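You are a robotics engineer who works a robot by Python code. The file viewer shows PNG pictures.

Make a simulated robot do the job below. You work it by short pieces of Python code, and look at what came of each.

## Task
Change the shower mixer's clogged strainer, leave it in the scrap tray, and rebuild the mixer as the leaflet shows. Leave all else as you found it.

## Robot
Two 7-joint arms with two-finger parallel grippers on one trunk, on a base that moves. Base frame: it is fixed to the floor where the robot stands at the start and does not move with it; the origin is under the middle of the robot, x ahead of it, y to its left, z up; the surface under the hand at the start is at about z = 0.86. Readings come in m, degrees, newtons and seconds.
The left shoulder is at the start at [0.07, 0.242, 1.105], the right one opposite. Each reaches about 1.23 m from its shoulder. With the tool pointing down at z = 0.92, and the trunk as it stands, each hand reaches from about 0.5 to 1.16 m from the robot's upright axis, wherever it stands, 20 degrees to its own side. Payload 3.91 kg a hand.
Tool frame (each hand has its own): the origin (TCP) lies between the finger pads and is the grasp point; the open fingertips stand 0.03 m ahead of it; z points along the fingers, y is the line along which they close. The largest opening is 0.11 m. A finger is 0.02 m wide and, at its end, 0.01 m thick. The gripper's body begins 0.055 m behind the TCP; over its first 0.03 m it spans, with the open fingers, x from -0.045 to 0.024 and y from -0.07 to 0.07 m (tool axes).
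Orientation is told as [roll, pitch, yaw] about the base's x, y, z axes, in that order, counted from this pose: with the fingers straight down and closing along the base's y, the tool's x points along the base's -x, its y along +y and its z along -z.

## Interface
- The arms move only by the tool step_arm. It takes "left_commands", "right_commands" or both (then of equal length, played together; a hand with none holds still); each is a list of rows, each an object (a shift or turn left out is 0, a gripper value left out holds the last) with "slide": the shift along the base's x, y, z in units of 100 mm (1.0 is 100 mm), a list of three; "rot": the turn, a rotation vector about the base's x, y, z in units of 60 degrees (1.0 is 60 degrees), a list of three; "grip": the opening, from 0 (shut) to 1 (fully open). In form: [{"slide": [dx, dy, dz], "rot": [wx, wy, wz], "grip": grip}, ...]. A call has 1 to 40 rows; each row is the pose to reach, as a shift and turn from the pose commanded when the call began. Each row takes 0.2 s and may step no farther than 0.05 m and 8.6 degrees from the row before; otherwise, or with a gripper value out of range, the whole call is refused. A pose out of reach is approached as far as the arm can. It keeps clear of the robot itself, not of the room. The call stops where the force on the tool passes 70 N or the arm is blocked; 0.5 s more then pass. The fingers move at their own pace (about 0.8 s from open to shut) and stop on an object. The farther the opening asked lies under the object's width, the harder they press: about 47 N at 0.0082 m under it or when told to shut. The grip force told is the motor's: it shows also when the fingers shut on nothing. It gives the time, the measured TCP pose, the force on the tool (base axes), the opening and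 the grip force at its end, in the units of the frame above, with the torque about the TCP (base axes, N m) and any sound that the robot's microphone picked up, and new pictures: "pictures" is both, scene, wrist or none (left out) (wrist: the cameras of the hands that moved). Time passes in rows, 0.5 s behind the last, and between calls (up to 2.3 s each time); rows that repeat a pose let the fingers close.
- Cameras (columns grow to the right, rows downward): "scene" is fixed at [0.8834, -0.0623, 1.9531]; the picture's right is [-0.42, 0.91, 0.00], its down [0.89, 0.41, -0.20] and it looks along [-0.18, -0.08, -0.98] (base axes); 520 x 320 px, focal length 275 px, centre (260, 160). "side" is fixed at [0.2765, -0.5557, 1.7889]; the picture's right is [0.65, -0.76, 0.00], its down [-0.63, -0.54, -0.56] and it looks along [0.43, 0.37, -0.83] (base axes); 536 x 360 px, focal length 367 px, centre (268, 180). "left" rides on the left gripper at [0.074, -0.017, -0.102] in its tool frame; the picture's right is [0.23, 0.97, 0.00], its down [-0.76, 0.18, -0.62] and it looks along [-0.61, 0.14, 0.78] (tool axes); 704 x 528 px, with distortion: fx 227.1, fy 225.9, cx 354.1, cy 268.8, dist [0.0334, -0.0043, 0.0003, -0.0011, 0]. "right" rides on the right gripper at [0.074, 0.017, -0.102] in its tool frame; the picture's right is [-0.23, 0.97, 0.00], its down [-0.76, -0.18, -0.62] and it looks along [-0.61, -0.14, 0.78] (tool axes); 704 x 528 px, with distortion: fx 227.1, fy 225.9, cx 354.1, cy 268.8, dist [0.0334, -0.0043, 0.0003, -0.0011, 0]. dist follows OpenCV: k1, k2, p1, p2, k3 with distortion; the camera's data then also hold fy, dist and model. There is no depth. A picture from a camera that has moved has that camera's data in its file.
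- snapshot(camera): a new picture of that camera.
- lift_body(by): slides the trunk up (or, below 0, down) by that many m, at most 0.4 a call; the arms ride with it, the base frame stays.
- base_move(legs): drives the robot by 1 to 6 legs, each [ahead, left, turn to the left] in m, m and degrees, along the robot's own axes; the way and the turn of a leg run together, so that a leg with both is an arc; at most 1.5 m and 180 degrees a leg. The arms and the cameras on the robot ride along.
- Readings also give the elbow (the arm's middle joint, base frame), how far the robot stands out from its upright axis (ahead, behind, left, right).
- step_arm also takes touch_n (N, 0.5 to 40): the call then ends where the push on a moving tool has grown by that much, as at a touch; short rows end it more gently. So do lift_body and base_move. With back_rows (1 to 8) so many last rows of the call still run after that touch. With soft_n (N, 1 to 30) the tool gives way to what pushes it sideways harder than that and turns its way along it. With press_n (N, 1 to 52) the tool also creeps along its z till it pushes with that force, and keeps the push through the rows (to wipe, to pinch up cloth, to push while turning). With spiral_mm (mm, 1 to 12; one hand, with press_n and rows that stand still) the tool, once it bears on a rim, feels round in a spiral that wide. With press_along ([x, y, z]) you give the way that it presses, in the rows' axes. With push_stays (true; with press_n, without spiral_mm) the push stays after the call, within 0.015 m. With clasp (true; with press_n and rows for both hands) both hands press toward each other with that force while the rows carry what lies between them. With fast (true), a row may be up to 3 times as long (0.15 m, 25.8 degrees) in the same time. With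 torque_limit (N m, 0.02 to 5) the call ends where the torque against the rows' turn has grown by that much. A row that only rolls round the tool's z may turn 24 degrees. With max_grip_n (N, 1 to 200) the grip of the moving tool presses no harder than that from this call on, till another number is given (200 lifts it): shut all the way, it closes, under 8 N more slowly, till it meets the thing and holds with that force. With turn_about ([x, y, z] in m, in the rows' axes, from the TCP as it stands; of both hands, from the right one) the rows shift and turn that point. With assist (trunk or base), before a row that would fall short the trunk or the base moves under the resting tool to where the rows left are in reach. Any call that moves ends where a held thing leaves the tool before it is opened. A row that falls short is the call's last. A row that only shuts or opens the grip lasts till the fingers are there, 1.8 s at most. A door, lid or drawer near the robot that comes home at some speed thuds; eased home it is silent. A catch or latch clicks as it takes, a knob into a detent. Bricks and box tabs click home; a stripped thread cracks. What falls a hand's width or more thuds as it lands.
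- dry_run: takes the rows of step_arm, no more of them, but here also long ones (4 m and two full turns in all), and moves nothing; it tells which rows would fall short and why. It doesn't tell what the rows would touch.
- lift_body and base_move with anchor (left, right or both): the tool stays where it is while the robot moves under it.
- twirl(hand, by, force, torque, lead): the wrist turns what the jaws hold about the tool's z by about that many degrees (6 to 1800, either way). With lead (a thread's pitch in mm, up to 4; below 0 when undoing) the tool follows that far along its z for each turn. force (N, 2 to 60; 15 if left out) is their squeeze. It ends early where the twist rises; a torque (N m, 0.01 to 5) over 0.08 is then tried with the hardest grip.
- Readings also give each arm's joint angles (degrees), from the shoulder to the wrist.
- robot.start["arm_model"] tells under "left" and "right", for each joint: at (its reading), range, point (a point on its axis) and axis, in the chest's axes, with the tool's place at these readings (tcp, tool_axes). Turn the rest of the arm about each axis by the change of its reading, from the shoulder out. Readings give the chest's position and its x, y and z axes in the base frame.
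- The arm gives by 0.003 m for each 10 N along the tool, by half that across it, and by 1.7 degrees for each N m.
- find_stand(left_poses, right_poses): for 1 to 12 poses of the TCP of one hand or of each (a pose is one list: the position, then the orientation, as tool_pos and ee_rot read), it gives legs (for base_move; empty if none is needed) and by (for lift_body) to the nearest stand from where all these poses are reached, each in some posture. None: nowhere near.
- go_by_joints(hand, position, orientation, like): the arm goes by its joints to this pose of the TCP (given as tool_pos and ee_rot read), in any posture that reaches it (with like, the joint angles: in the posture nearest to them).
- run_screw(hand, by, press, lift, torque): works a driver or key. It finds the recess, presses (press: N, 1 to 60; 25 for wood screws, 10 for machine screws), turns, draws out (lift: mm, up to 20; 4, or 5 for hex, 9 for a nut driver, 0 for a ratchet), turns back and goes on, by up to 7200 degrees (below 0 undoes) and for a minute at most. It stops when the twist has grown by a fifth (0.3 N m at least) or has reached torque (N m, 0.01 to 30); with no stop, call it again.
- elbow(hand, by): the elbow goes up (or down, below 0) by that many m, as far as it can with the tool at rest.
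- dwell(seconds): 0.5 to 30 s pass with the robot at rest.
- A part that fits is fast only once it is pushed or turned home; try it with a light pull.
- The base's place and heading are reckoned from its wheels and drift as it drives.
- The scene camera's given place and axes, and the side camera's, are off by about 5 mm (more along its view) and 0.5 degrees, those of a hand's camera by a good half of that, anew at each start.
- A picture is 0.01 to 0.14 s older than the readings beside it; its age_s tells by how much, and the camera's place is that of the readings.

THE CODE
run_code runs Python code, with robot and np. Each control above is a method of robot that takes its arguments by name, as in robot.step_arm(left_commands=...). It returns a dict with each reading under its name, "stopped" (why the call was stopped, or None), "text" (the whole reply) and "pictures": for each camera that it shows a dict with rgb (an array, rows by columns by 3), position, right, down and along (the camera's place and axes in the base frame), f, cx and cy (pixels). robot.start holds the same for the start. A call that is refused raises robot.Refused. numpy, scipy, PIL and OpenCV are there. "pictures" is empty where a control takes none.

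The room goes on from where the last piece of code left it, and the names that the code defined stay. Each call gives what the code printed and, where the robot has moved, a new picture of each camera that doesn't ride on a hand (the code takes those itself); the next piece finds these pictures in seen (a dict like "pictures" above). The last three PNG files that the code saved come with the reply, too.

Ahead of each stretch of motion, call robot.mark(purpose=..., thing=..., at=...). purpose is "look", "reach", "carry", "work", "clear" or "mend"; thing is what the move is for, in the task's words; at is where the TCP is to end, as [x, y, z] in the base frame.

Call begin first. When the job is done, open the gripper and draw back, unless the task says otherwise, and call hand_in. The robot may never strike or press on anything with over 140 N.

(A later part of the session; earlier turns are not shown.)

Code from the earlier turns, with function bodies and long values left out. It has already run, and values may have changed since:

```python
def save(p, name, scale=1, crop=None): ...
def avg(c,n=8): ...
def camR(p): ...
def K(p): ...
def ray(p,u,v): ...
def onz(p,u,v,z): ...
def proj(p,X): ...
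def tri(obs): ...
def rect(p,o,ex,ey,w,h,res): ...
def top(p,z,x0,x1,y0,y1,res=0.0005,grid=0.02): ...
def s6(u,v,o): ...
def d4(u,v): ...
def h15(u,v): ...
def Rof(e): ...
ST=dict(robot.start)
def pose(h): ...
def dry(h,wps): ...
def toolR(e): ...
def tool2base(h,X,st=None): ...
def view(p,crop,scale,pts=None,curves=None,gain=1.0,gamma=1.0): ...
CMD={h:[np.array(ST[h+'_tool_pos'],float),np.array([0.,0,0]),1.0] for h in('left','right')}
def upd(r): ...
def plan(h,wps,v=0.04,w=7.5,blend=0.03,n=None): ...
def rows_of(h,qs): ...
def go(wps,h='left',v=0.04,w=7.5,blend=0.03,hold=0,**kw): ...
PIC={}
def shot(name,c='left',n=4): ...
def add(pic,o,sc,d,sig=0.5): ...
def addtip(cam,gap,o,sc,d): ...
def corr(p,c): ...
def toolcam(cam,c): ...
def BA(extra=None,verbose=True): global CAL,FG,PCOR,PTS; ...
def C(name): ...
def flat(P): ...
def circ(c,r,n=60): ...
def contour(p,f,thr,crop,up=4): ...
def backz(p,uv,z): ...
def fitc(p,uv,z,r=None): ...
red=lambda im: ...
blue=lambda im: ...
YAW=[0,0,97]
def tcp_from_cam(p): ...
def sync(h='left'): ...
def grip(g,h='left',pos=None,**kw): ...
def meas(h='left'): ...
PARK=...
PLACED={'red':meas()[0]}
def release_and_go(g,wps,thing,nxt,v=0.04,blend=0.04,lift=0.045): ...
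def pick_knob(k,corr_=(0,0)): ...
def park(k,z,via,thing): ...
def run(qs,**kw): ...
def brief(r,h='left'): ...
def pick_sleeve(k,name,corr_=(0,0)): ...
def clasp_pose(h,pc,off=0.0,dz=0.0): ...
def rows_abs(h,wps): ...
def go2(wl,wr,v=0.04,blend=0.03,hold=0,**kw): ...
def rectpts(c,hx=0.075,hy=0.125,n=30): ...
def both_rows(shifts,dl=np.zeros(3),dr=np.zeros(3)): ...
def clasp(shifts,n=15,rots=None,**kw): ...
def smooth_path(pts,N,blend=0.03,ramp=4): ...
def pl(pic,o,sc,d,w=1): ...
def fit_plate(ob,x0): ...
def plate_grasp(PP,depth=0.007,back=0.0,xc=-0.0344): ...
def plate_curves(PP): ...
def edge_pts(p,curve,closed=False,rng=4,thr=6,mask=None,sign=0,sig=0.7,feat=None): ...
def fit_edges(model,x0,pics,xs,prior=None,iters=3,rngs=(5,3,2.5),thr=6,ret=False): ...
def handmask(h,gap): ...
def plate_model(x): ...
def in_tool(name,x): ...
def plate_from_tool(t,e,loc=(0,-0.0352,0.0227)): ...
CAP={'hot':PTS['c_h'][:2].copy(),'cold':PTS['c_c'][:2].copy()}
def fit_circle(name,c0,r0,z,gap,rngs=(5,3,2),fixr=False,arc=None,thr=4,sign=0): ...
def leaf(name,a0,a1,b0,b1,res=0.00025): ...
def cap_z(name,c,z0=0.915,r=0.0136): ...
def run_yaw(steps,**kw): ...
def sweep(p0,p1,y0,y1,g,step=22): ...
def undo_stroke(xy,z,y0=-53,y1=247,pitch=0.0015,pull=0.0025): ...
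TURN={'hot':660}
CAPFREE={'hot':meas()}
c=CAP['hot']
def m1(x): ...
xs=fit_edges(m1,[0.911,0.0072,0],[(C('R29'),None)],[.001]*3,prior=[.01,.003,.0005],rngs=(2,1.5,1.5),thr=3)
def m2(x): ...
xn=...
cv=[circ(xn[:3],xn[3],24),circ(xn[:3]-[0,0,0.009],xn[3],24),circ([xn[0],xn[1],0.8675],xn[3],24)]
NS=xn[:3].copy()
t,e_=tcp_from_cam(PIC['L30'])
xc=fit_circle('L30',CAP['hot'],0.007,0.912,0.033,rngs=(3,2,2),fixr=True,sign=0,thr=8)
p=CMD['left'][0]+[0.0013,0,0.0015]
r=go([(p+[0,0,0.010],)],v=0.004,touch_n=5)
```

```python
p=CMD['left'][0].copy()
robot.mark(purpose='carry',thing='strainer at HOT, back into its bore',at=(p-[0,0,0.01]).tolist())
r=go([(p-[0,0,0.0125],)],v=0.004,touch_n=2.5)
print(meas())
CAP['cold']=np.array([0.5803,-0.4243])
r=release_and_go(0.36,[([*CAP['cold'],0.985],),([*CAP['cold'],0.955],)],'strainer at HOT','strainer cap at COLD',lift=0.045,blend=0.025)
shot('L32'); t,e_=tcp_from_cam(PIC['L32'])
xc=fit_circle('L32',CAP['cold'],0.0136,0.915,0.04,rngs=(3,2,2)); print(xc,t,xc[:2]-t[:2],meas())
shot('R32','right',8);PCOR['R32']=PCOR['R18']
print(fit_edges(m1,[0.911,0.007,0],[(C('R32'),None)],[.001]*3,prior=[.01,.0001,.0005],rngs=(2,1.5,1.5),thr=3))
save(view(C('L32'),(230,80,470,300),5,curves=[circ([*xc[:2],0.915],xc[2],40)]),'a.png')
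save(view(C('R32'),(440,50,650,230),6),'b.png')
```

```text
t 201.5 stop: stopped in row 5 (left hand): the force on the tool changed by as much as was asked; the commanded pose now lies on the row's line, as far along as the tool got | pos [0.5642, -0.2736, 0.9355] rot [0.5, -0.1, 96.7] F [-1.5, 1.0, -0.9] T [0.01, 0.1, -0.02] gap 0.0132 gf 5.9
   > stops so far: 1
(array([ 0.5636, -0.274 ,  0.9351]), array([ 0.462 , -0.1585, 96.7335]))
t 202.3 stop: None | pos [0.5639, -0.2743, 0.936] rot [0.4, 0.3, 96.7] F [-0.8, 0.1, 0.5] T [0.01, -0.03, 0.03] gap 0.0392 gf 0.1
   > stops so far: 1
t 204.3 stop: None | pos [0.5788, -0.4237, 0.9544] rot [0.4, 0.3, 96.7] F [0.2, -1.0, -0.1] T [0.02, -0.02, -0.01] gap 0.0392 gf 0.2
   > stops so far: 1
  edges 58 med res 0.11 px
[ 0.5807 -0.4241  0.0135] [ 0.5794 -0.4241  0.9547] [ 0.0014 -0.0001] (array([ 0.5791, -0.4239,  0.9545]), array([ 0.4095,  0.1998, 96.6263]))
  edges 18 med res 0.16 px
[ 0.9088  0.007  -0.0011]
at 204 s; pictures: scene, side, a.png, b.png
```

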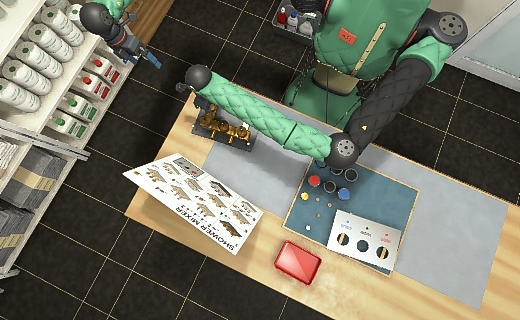

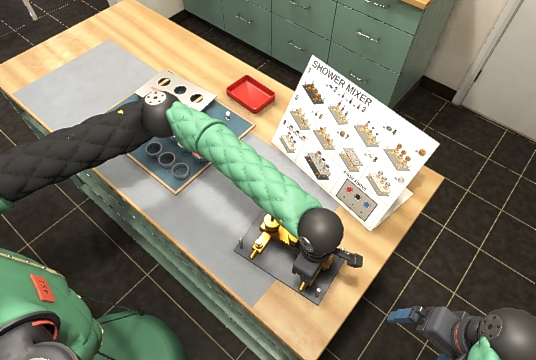

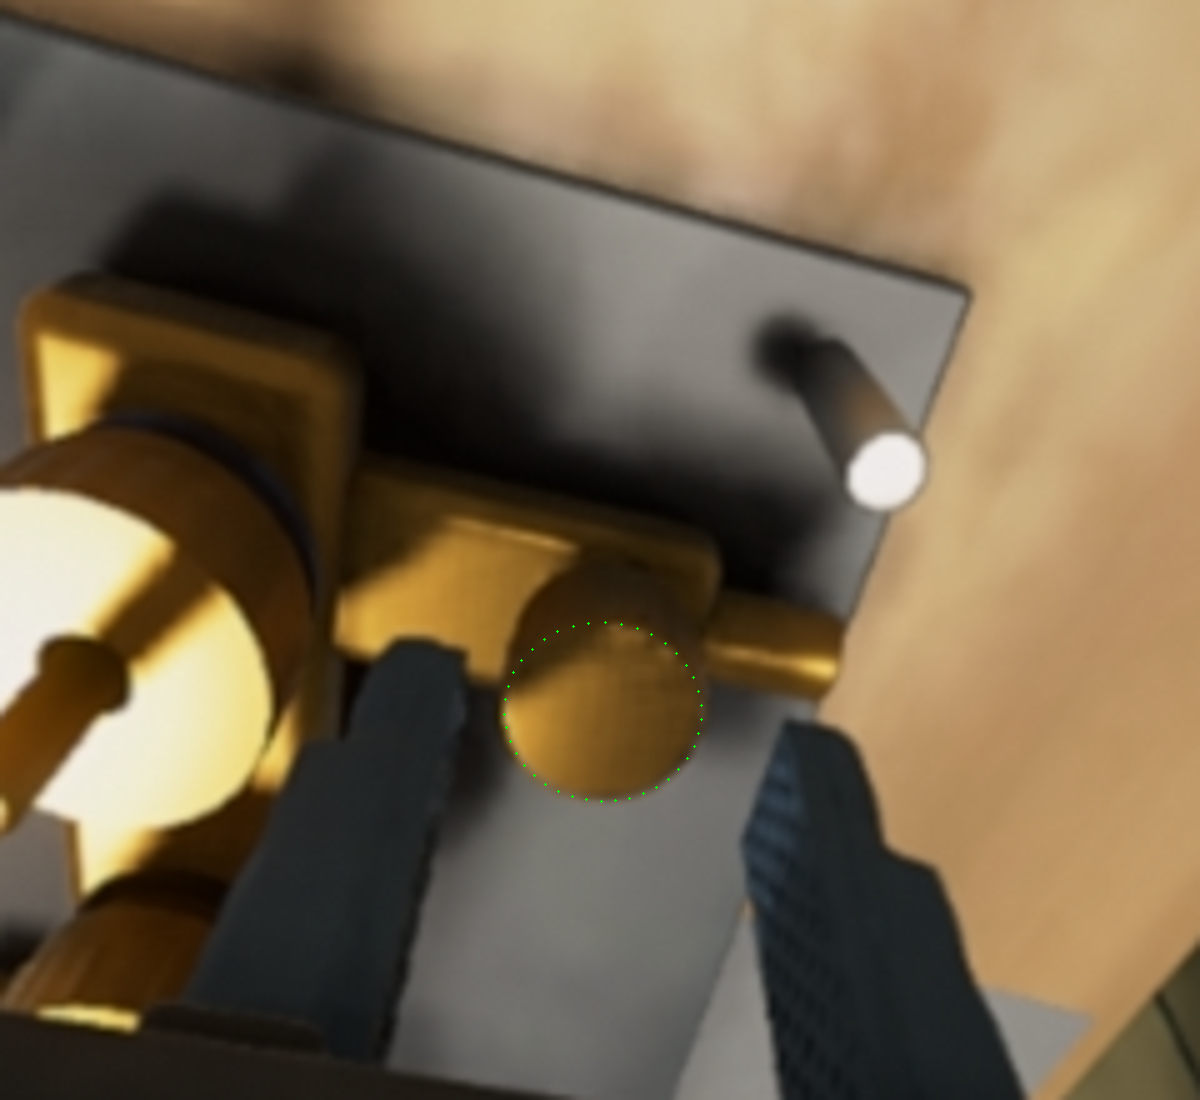

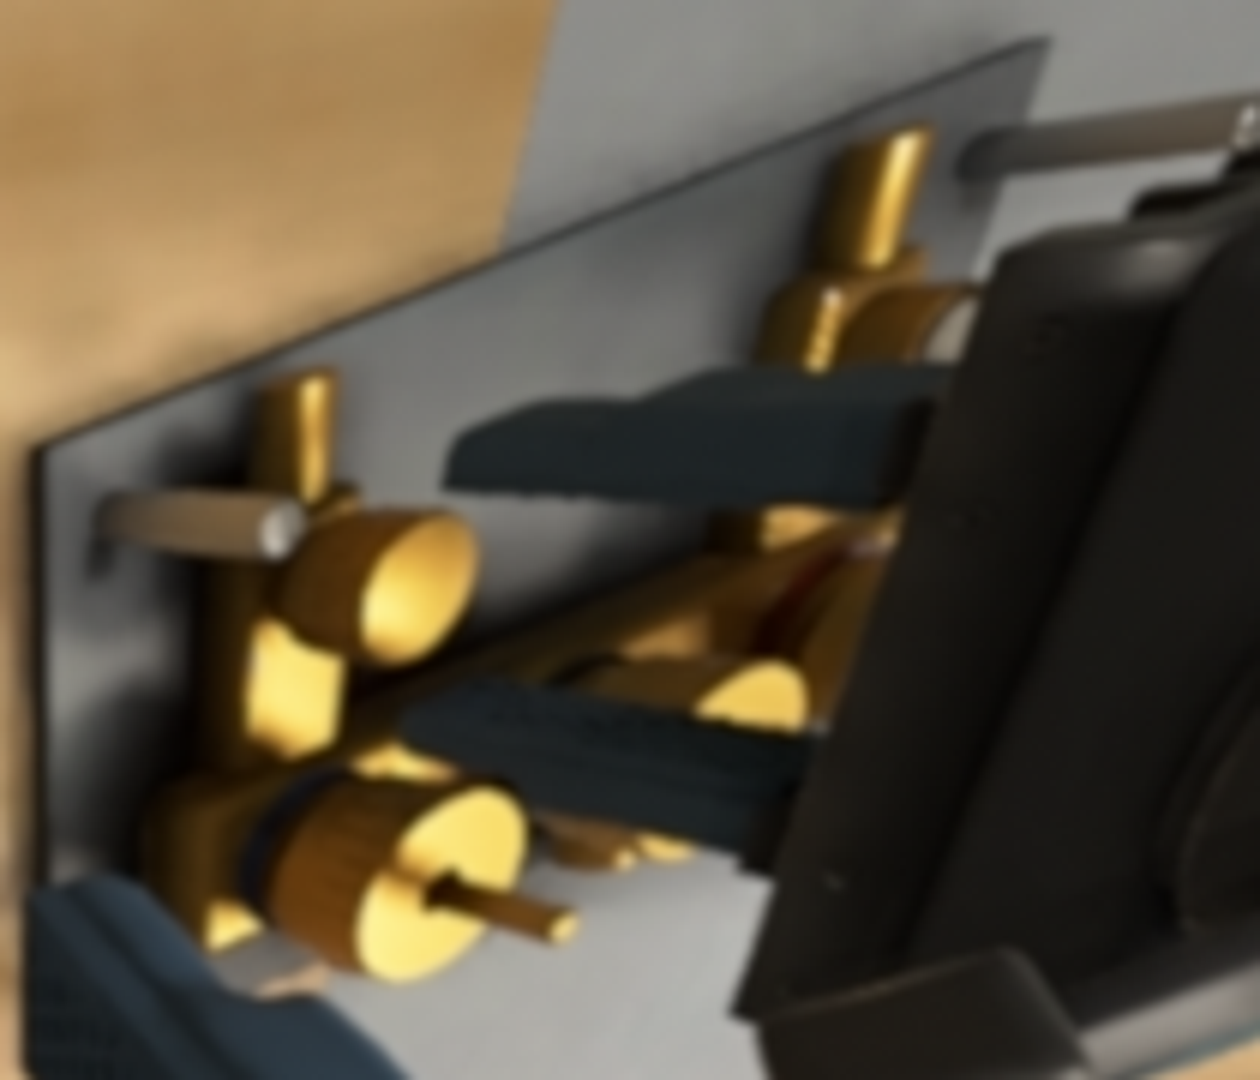

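```python
p=CMD['left'][0]+[0.0014,0,0]; p[2]+=0.929-0.9545
robot.mark(purpose='reach',thing='strainer cap at COLD',at=[*CAP['cold'],0.929])
r=go([(p,[-0.3,-0.2,97])],v=0.012,max_grip_n=200)
shot('L33'); t,e_=tcp_from_cam(PIC['L33'])
xc=fit_circle('L33',CAP['cold'],0.0136,0.915,0.04,rngs=(3,2,2)); print(xc,t,xc[:2]-t[:2],meas(),ST['left_joint angles'])
```

```text
t 206.2 stop: None | pos [0.5799, -0.4223, 0.9312] rot [0.0, 0.0, 96.7] F [0.9, -0.2, 0.4] T [-0.02, 0.04, 0.03] gap 0.0392 gf 0.1
   > stops so far: 1
  edges 67 med res 0.12 px
[ 0.5817 -0.4239  0.0136] [ 0.5815 -0.4229  0.9314] [ 0.0002 -0.001 ] (array([ 0.5807, -0.4226,  0.9313]), array([ 0.0056,  0.0593, 96.7511])) [89.6, -12.9, -87.1, 83.3, -91.2, 92.5, 12.9]
at 206 s; pictures: scene, side
```

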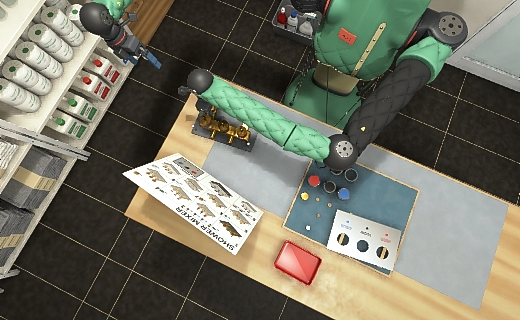

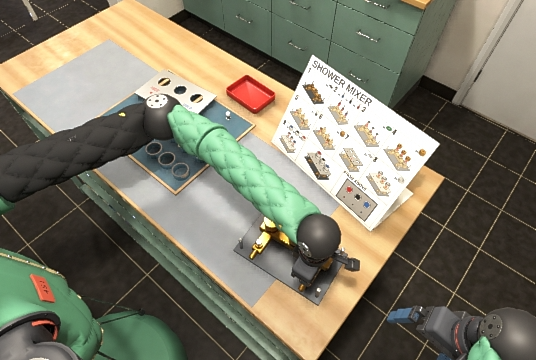

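```python
robot.mark(purpose='work',thing='strainer cap at COLD, unscrew',at=[*CAP['cold'],0.936])
xy=CMD['left'][0][:2]+[0.0002,-0.001]; z=CMD['left'][0][2]-0.0012
TURN['cold']=0
for i in range(4):
    GC=0.16 if i==0 else 0.2
    r=undo_stroke(xy,z,-70,230,pitch=0.00125,pull=0.0 if i<3 else 0.0025); TURN['cold']+=300; z+=0.00105
    F=np.array(r['left_mean force'])
    if r['stopped'] or np.abs(F[:2]).max()>9: break
print(TURN,meas())
shot('R34','right');PCOR['R34']=PCOR['R18']
save(view(C('R34'),(440,50,650,230),5),'a.png')
```

```text
t 212.0 stop: None | pos [0.5805, -0.4244, 0.9288] rot [-0.2, -0.2, -129.8] F [-6.0, 2.1, 0.6] T [-0.04, -0.07, -0.04] gap 0.026 gf 41.8
   > stops so far: 1
   mean F [-5.47, 2.23, 0.75] j [87.9, -13.3, -85.3, 82.9, -92.8, 94.4, 146.1] ["left joints allow a turn about the tool's z of: [310.0, -30.0]"]
t 220.4 stop: None | pos [0.5805, -0.426, 0.9307] rot [-0.4, -0.2, -130.2] F [-7.2, 3.7, -1.3] T [-0.01, -0.03, -0.01] gap 0.0265 gf 23.6
   > stops so far: 1
   mean F [-6.02, 3.48, -0.78] j [88.3, -13.3, -85.8, 82.8, -92.2, 94.0, 145.7] ["left joints allow a turn about the tool's z of: [310.0, -30.0]"]
t 229.2 stop: None | pos [0.5805, -0.4241, 0.9302] rot [-0.4, -0.2, -130.1] F [-4.8, 3.6, -4.3] T [-0.07, -0.04, 0.01] gap 0.0266 gf 28.0
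   > stops so far: 1
   mean F [-3.59, 1.41, -1.63] j [88.3, -13.3, -85.3, 82.8, -92.4, 94.5, 145.8] ["left joints allow a turn about the tool's z of: [310.0, -30.0]"]
t 237.5 stop: None | pos [0.5813, -0.4241, 0.9335] rot [-0.1, -0.2, -130.1] F [-1.2, -2.0, -0.2] T [-0.05, 0.02, 0.01] gap 0.0265 gf 22.7
   > stops so far: 1
   mean F [-1.31, -0.8, -0.54] j [88.7, -13.2, -85.3, 83.0, -92.2, 94.3, 145.8] ["left joints allow a turn about the tool's z of: [310.0, -30.0]"]
{'hot': 1260, 'cold': 1200} (array([ 0.5809, -0.4242,  0.9343]), array([  -0.0651,   -0.1663, -130.1431]))
at 238 s; pictures: scene, side, a.png
```

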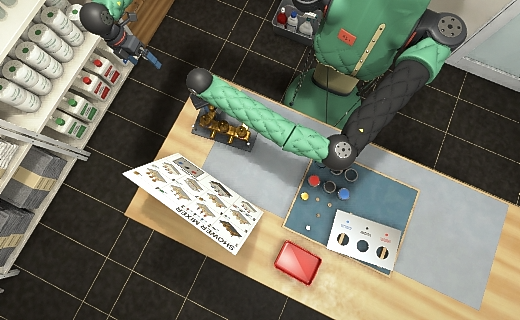

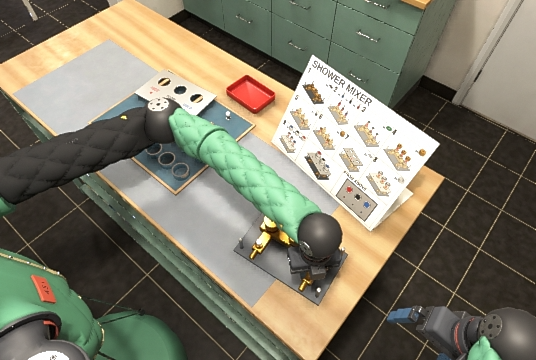

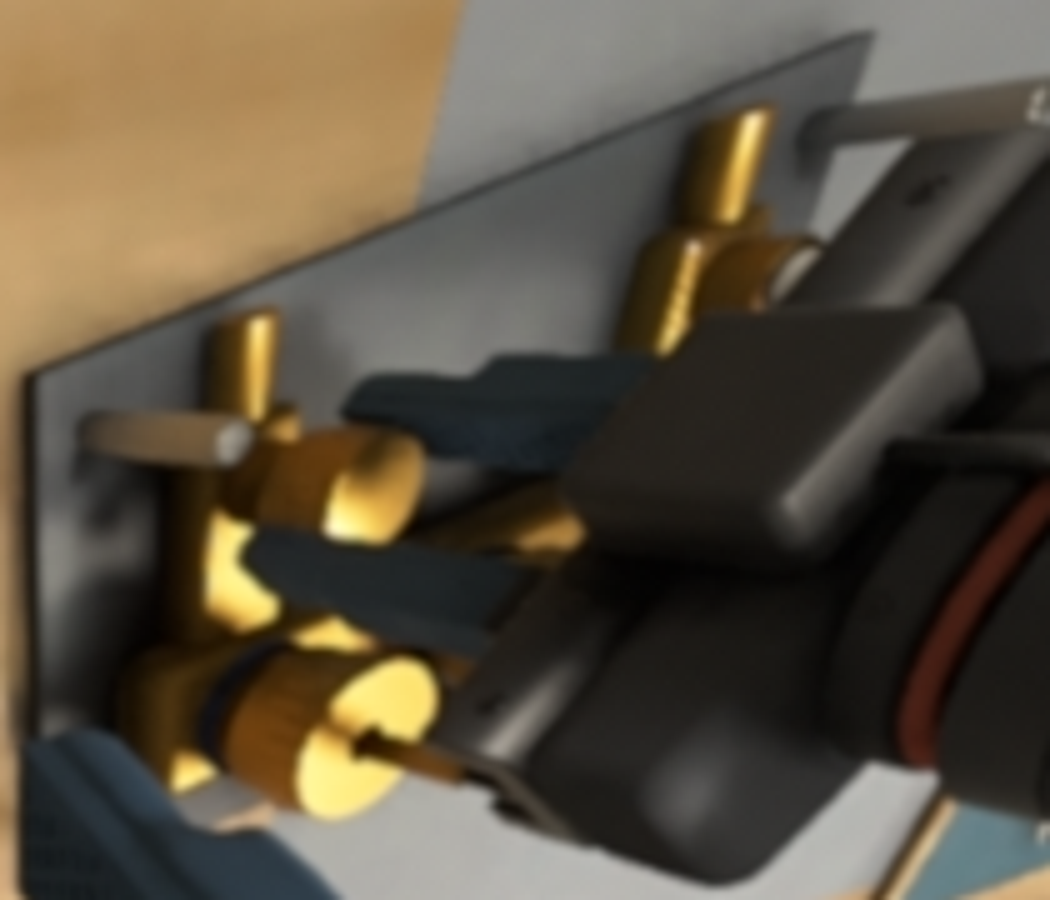

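```python
PARK['c_cold']=np.array([0.812,0.06])
p=CMD['left'][0].copy(); y=CMD['left'][1][2]
CAPFREE['cold']=meas()
robot.mark(purpose='carry',thing='strainer cap from COLD to the mat',at=[*PARK['c_cold'],0.905])
r=run_yaw([(p+[0,0,dz],y,GC) for dz in(0.004,0.01,0.017,0.024)],touch_n=6)
assert not r['stopped'] and r['left_finger_gap']>0.025
q=plan('left',[([p[0],p[1]+0.005,1.01],[0,0,215]),([0.62,-0.2,1.015],[0,0,160]),([*PARK['c_cold'],0.96],[0,0,100]),([*PARK['c_cold'],0.911],YAW)],0.04,8.2,0.03)
r=run({'left':q})
r=go([([*PARK['c_cold'],0.896],)],v=0.003,touch_n=3)
PLACED['c_cold']=meas()[0]; print(PLACED['c_cold'])
shot('P_c_cold');shot('R35','right',8);PCOR['R35']=PCOR['R18'];shot('D35','side',8)
save(view(C('R35'),(440,50,650,230),6),'a.png')
save(view(C('D35'),(225,190,360,315),8),'b.png')
save(PIC['P_c_cold'],'c.png',1.5)
```

```text
t 238.9 stop: None | pos [0.5815, -0.4245, 0.9568] rot [-0.1, -0.1, -130.4] F [-0.6, 0.2, -0.5] T [0.02, -0.02, 0.01] gap 0.0265 gf 22.7
   > stops so far: 1
   mean F None j [90.0, -13.3, -84.1, 82.7, -91.0, 95.4, 145.6] ["left joints allow a turn about the tool's z of: [310.0, -30.0]"]
t 243.4 stop: None | pos [0.8103, 0.0598, 0.9114] rot [0.3, 0.3, 96.7] F [0.0, -0.3, -0.7] T [0.01, 0.01, 0.01] gap 0.0265 gf 23.0
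   > stops so far: 1
t 244.9 stop: stopped in row 5 (left hand): the force on the tool changed by as much as was asked; the commanded pose now lies on the row's line, as far along as the tool got | pos [0.8113, 0.0609, 0.9037] rot [0.4, 0.3, 96.7] F [-0.5, 0.8, 0.3] T [0.03, -0.02, 0.02] gap 0.0265 gf 23.1
   > stops so far: 1
[0.8108 0.0608 0.9041]
at 245 s; pictures: scene, side, a.png, b.png, c.png
```

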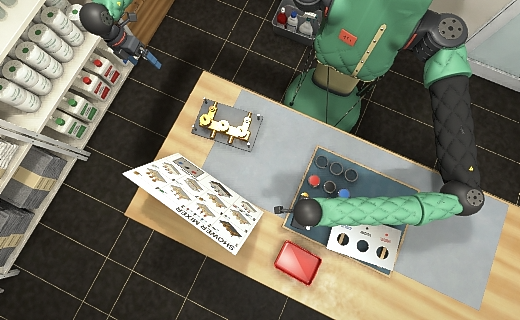

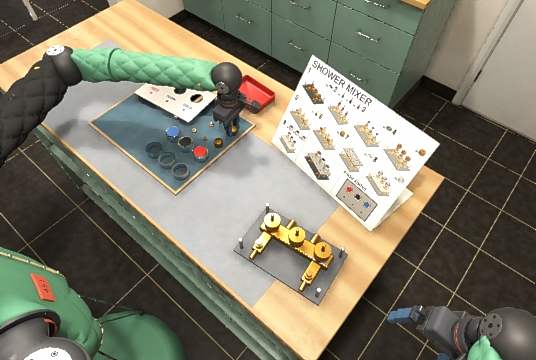

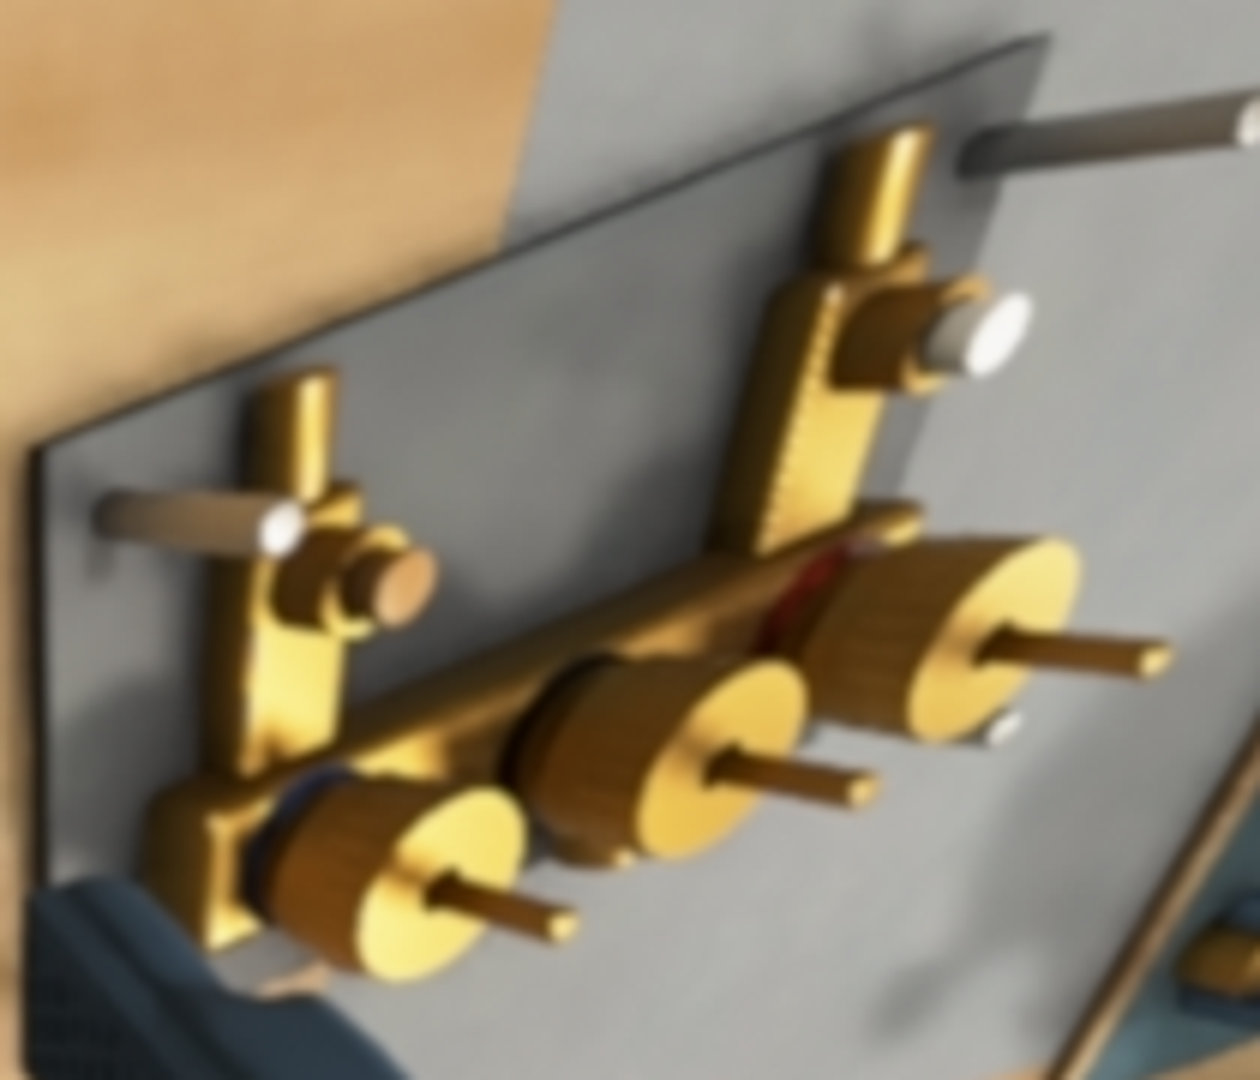

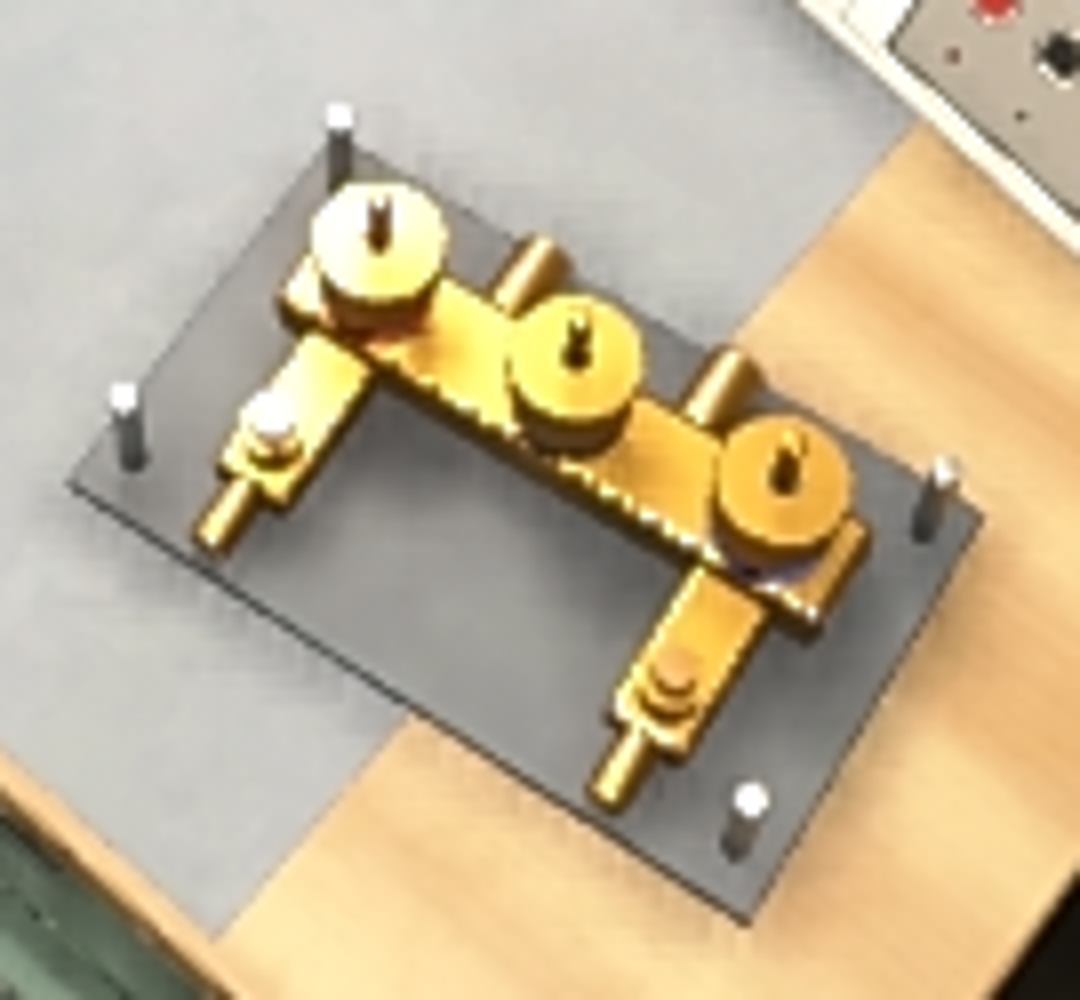

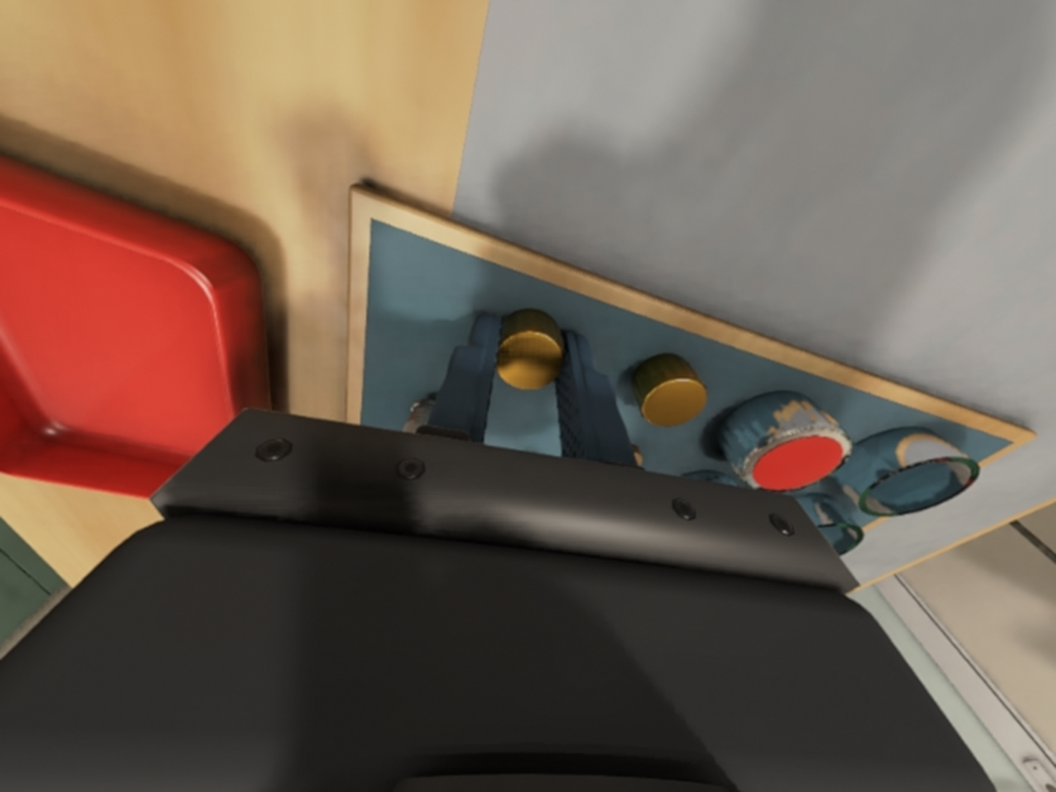

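```python
CAP['cold']=np.array([0.5808,-0.4241])
r=release_and_go(0.38,[([0.60,-0.2,1.005],YAW,0.3),([*CAP['cold'],0.995],),([*(CAP['cold']+[0.001,0]),0.9365],)],'strainer cap from COLD','clogged strainer',lift=0.05,blend=0.025)
print(meas())
shot('L36'); t,e_=tcp_from_cam(PIC['L36'])
xc=fit_circle('L36',CAP['cold'],0.007,0.912,0.033,rngs=(3,2,2),fixr=True,sign=0,thr=3); print(xc,t,xc[:2]-t[:2])
save(view(C('L36'),(290,160,420,280),8,curves=[circ([*xc[:2],0.912],xc[2],30),circ([*xc[:2],0.902],0.0105,30)],gamma=0.8),'a.png')
```

```text
t 245.5 stop: None | pos [0.81, 0.0606, 0.9025] rot [0.4, 0.2, 96.7] F [-0.2, -0.5, -0.3] T [0.03, 0.02, -0.01] gap 0.0413 gf 0.1
   > stops so far: 1
t 250.2 stop: None | pos [0.5823, -0.4228, 0.9346] rot [0.3, 0.0, 96.8] F [-0.1, -1.4, 0.8] T [-0.02, -0.03, 0.0] gap 0.0334 gf 0.1
   > stops so far: 1
(array([ 0.5818, -0.4229,  0.9353]), array([ 0.2782,  0.0376, 96.8053]))
  edges 71 med res 0.05 px
[ 0.5807 -0.425   0.0067] [ 0.5814 -0.4231  0.9359] [-0.0007 -0.002 ]
at 250 s; pictures: scene, side, a.png
```

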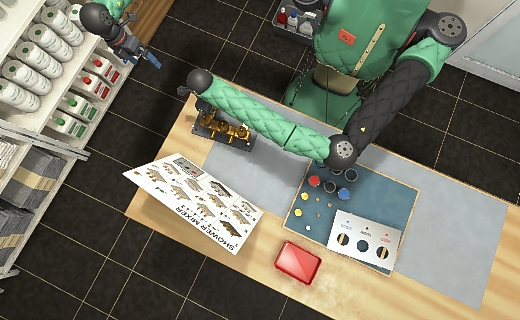

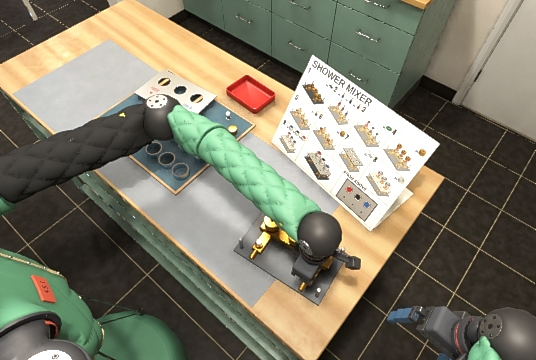

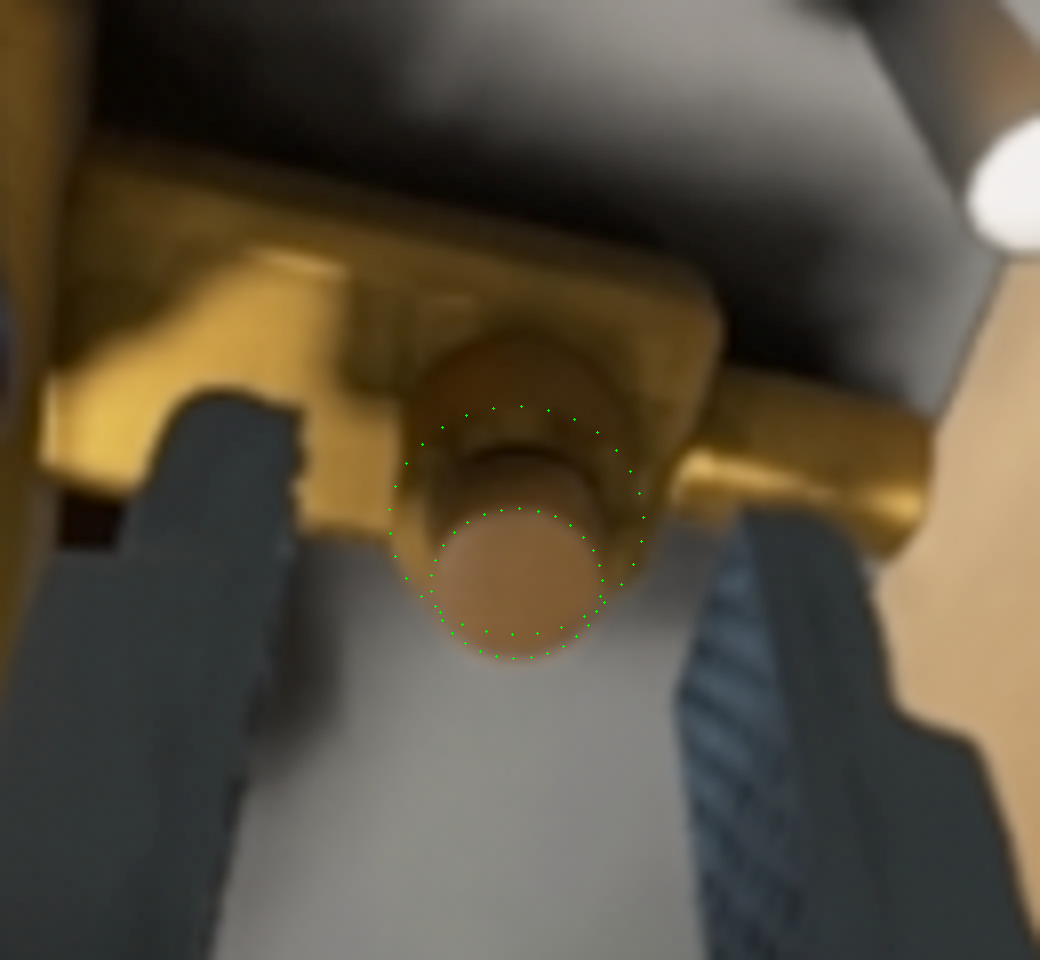

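```python
p=CMD['left'][0]+[-0.0005,-0.0012,-0.0003]
r=grip(0.0,pos=p,max_grip_n=15)
print(meas()); shot('G_old'); shot('RG_old','right'); PCOR['RG_old']=PCOR['R18']
assert 0.011<r['left_finger_gap']<0.0165
robot.mark(purpose='work',thing='clogged strainer, draw out',at=(p+[0,0,0.02]).tolist())
r=go([(p+[0,0,0.021],)],v=0.005,touch_n=6)
print(meas())
shot('L37',n=8);shot('R37','right',8);PCOR['R37']=PCOR['R18']
save(view(C('L37'),(310,160,400,250),11,gamma=0.6),'a.png')
save(view(C('R37'),(470,115,560,185),12,gamma=0.7),'b.png')
tr=np.mean([PTS[k] for k in('t1','t2','t3','t4')],0); print(tr,[PTS[k] for k in('t1','t2','t3','t4')])
```

```text
t 252.3 stop: None | pos [0.5817, -0.4241, 0.9347] rot [0.4, 0.0, 96.8] F [-0.3, 0.3, -0.1] T [0.01, 0.02, 0.05] gap 0.0126 gf 12.3
   > stops so far: 1
(array([ 0.581 , -0.4251,  0.9358]), array([ 0.3612,  0.0089, 96.6645]))
t 253.9 stop: None | pos [0.5835, -0.4258, 0.9552] rot [0.4, 0.0, 96.8] F [0.4, -0.6, -0.7] T [0.0, 0.0, 0.0] gap 0.0126 gf 11.9
   > stops so far: 1
(array([ 0.5835, -0.4261,  0.9556]), array([ 0.3806,  0.0169, 96.6233]))
[0.9754 0.1308 0.8889] [array([0.9215, 0.0632, 0.8889]), array([0.9304, 0.2071, 0.8839]), array([1.0319, 0.1989, 0.8887]), array([1.0177, 0.0541, 0.894 ])]
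at 254 s; pictures: scene, side, a.png, b.png
```

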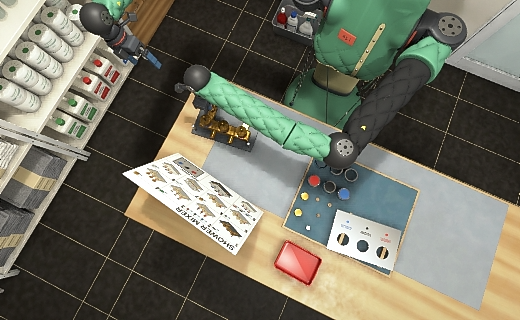

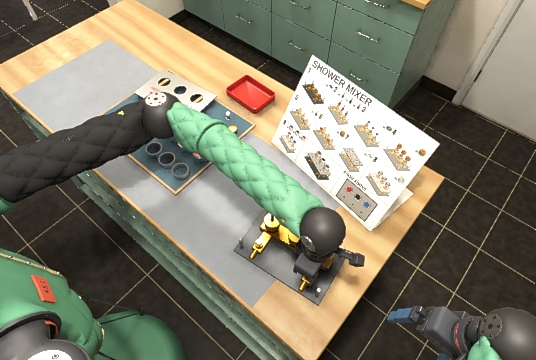

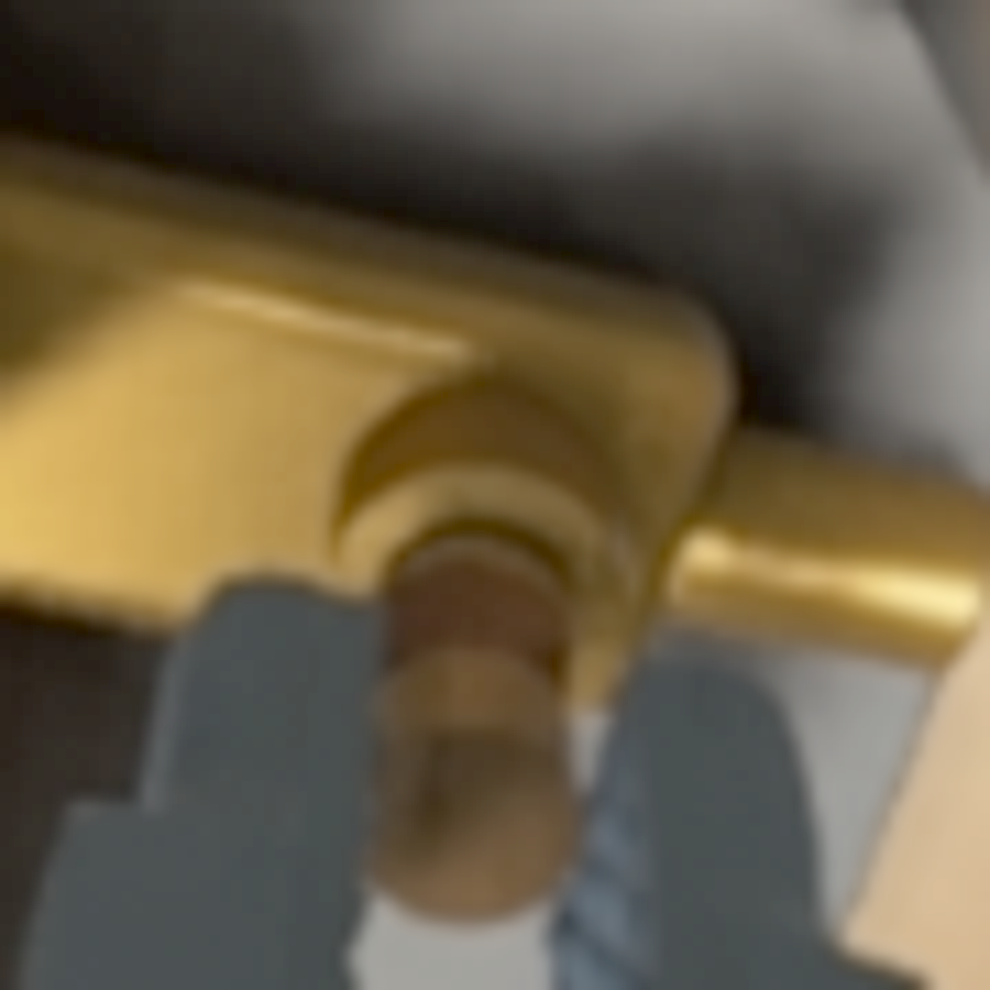

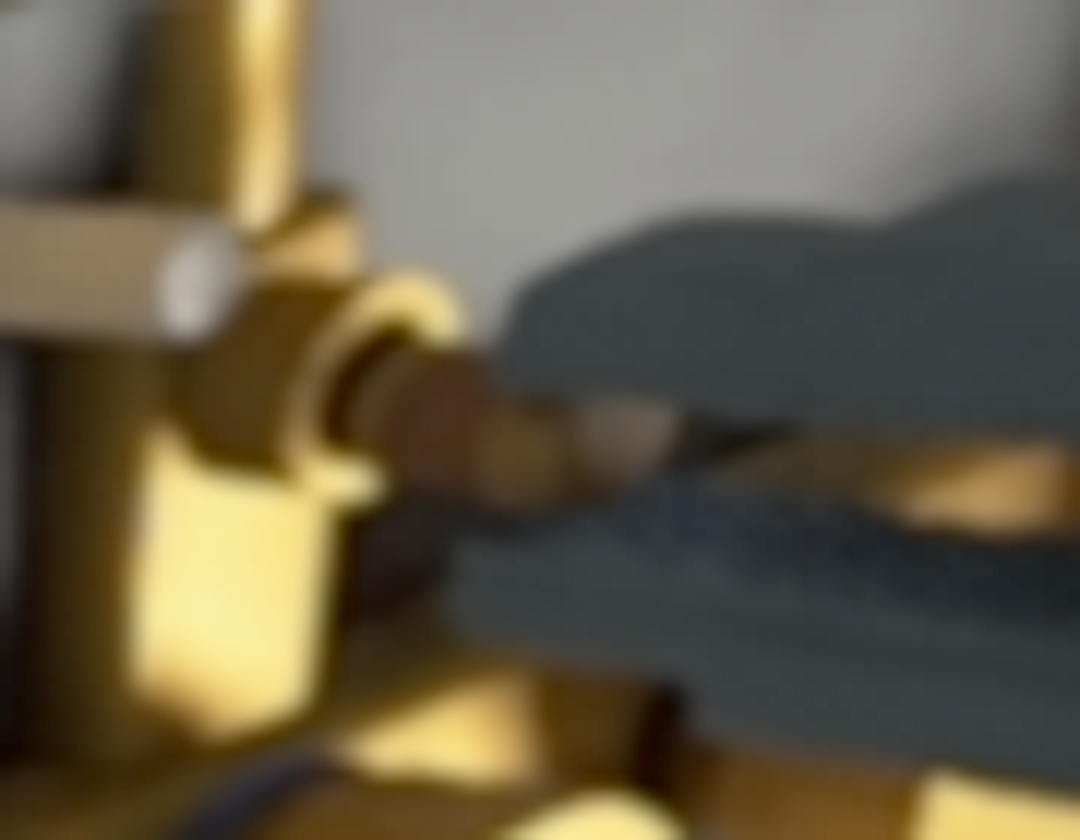

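```python
p=CMD['left'][0].copy(); TRAY=np.array([0.972,0.131])
robot.mark(purpose='carry',thing='clogged strainer to the scrap tray',at=[*TRAY,0.911])
r=go([([p[0],p[1],1.02],),([0.68,-0.1,1.02],),([*TRAY,0.975],),([*TRAY,0.919],)],blend=0.035)
assert not r['stopped'] and r['left_finger_gap']>0.011
r=go([([*TRAY,0.905],)],v=0.003,touch_n=2.5)
print(meas())
save(shot('L38'),'a.png',1.5)
```

```text
t 258.9 stop: None | pos [0.9696, 0.132, 0.9177] rot [0.4, 0.0, 96.8] F [0.2, -0.9, 0.2] T [-0.02, -0.01, 0.01] gap 0.0126 gf 12.0
   > stops so far: 1
t 260.2 stop: stopped in row 4 (left hand): the force on the tool changed by as much as was asked; the commanded pose now lies on the row's line, as far along as the tool got | pos [0.9708, 0.1317, 0.9124] rot [0.5, -0.1, 96.8] F [-1.1, -0.1, -0.9] T [0.0, -0.01, 0.01] gap 0.0126 gf 11.7
   > stops so far: 1
(array([0.9708, 0.1312, 0.9135]), array([ 0.5151, -0.0405, 96.8146]))
at 260 s; pictures: scene, side, a.png
```

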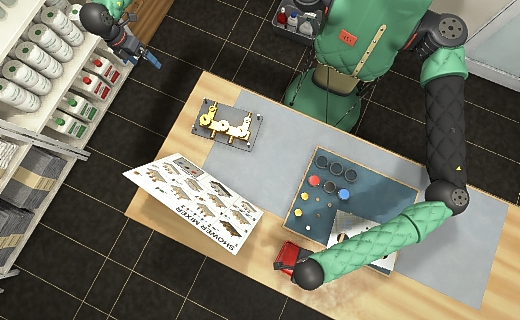

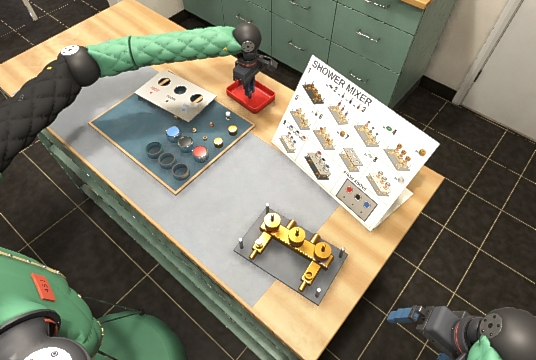

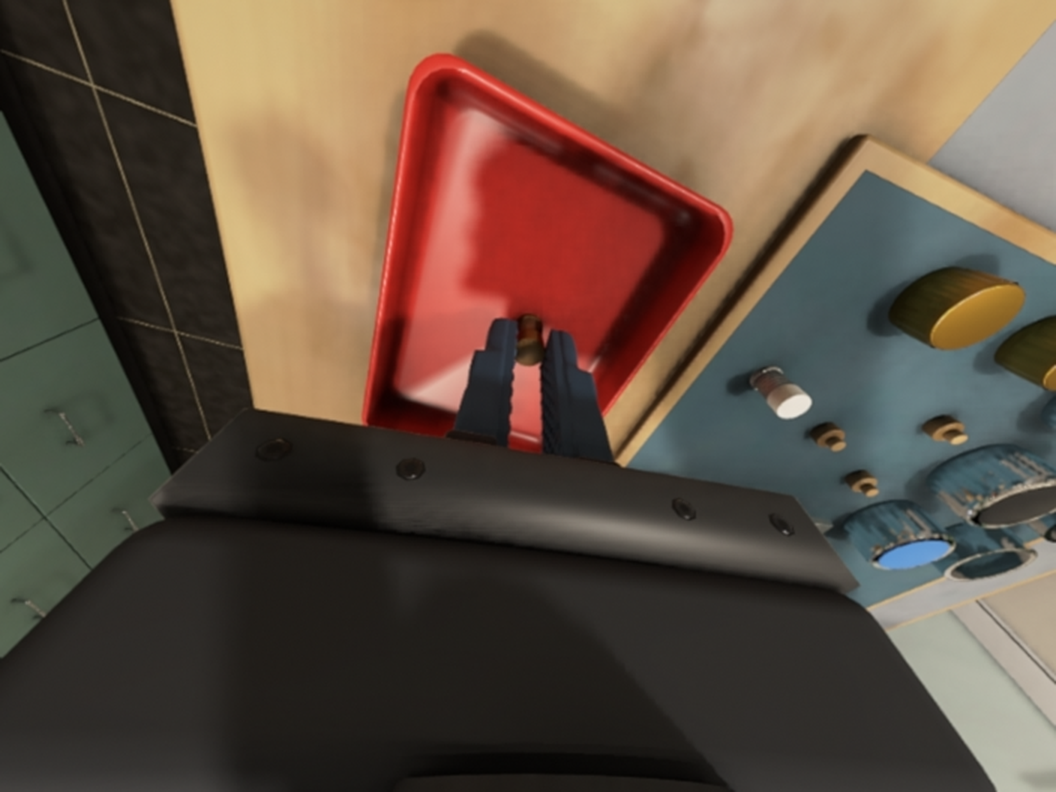

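```python
YAW=[-0.35,0,97.1]
r=release_and_go(0.3,[([*(NS[:2]+[0.001,0]),0.96],YAW),([*(NS[:2]+[0.001,0]),0.916],)],'clogged strainer','new strainer',lift=0.042,blend=0.02,v=0.035)
print(meas())
shot('L39'); t,e_=tcp_from_cam(PIC['L39'])
xc=fit_circle('L39',NS[:2],0.007,0.8917,0.033,rngs=(4,2,2),fixr=True,sign=0,thr=8); print(xc,t,xc[:2]-t[:2])
save(view(C('L39'),(290,160,420,280),8,curves=[circ([*xc[:2],0.8917],xc[2],30),circ([*xc[:2],0.8675],0.007,30)],gamma=0.8),'a.png')
```

```text
t 261.1 stop: None | pos [0.9708, 0.1316, 0.9132] rot [0.5, -0.1, 96.8] F [0.3, 0.6, 0.3] T [0.0, -0.04, 0.02] gap 0.0331 gf 0.0
   > stops so far: 1
t 263.6 stop: None | pos [0.8487, 0.1164, 0.9182] rot [0.1, 0.2, 96.7] F [-1.1, 0.2, 0.1] T [-0.03, -0.02, -0.03] gap 0.0331 gf 0.0
   > stops so far: 1
(array([0.8486, 0.1164, 0.9187]), array([ 0.2311,  0.3106, 96.6774]))
  edges 75 med res 0.11 px
[0.8464 0.1168 0.0071] [0.8486 0.1163 0.9193] [-0.0021  0.0005]
at 264 s; pictures: scene, side, a.png
```

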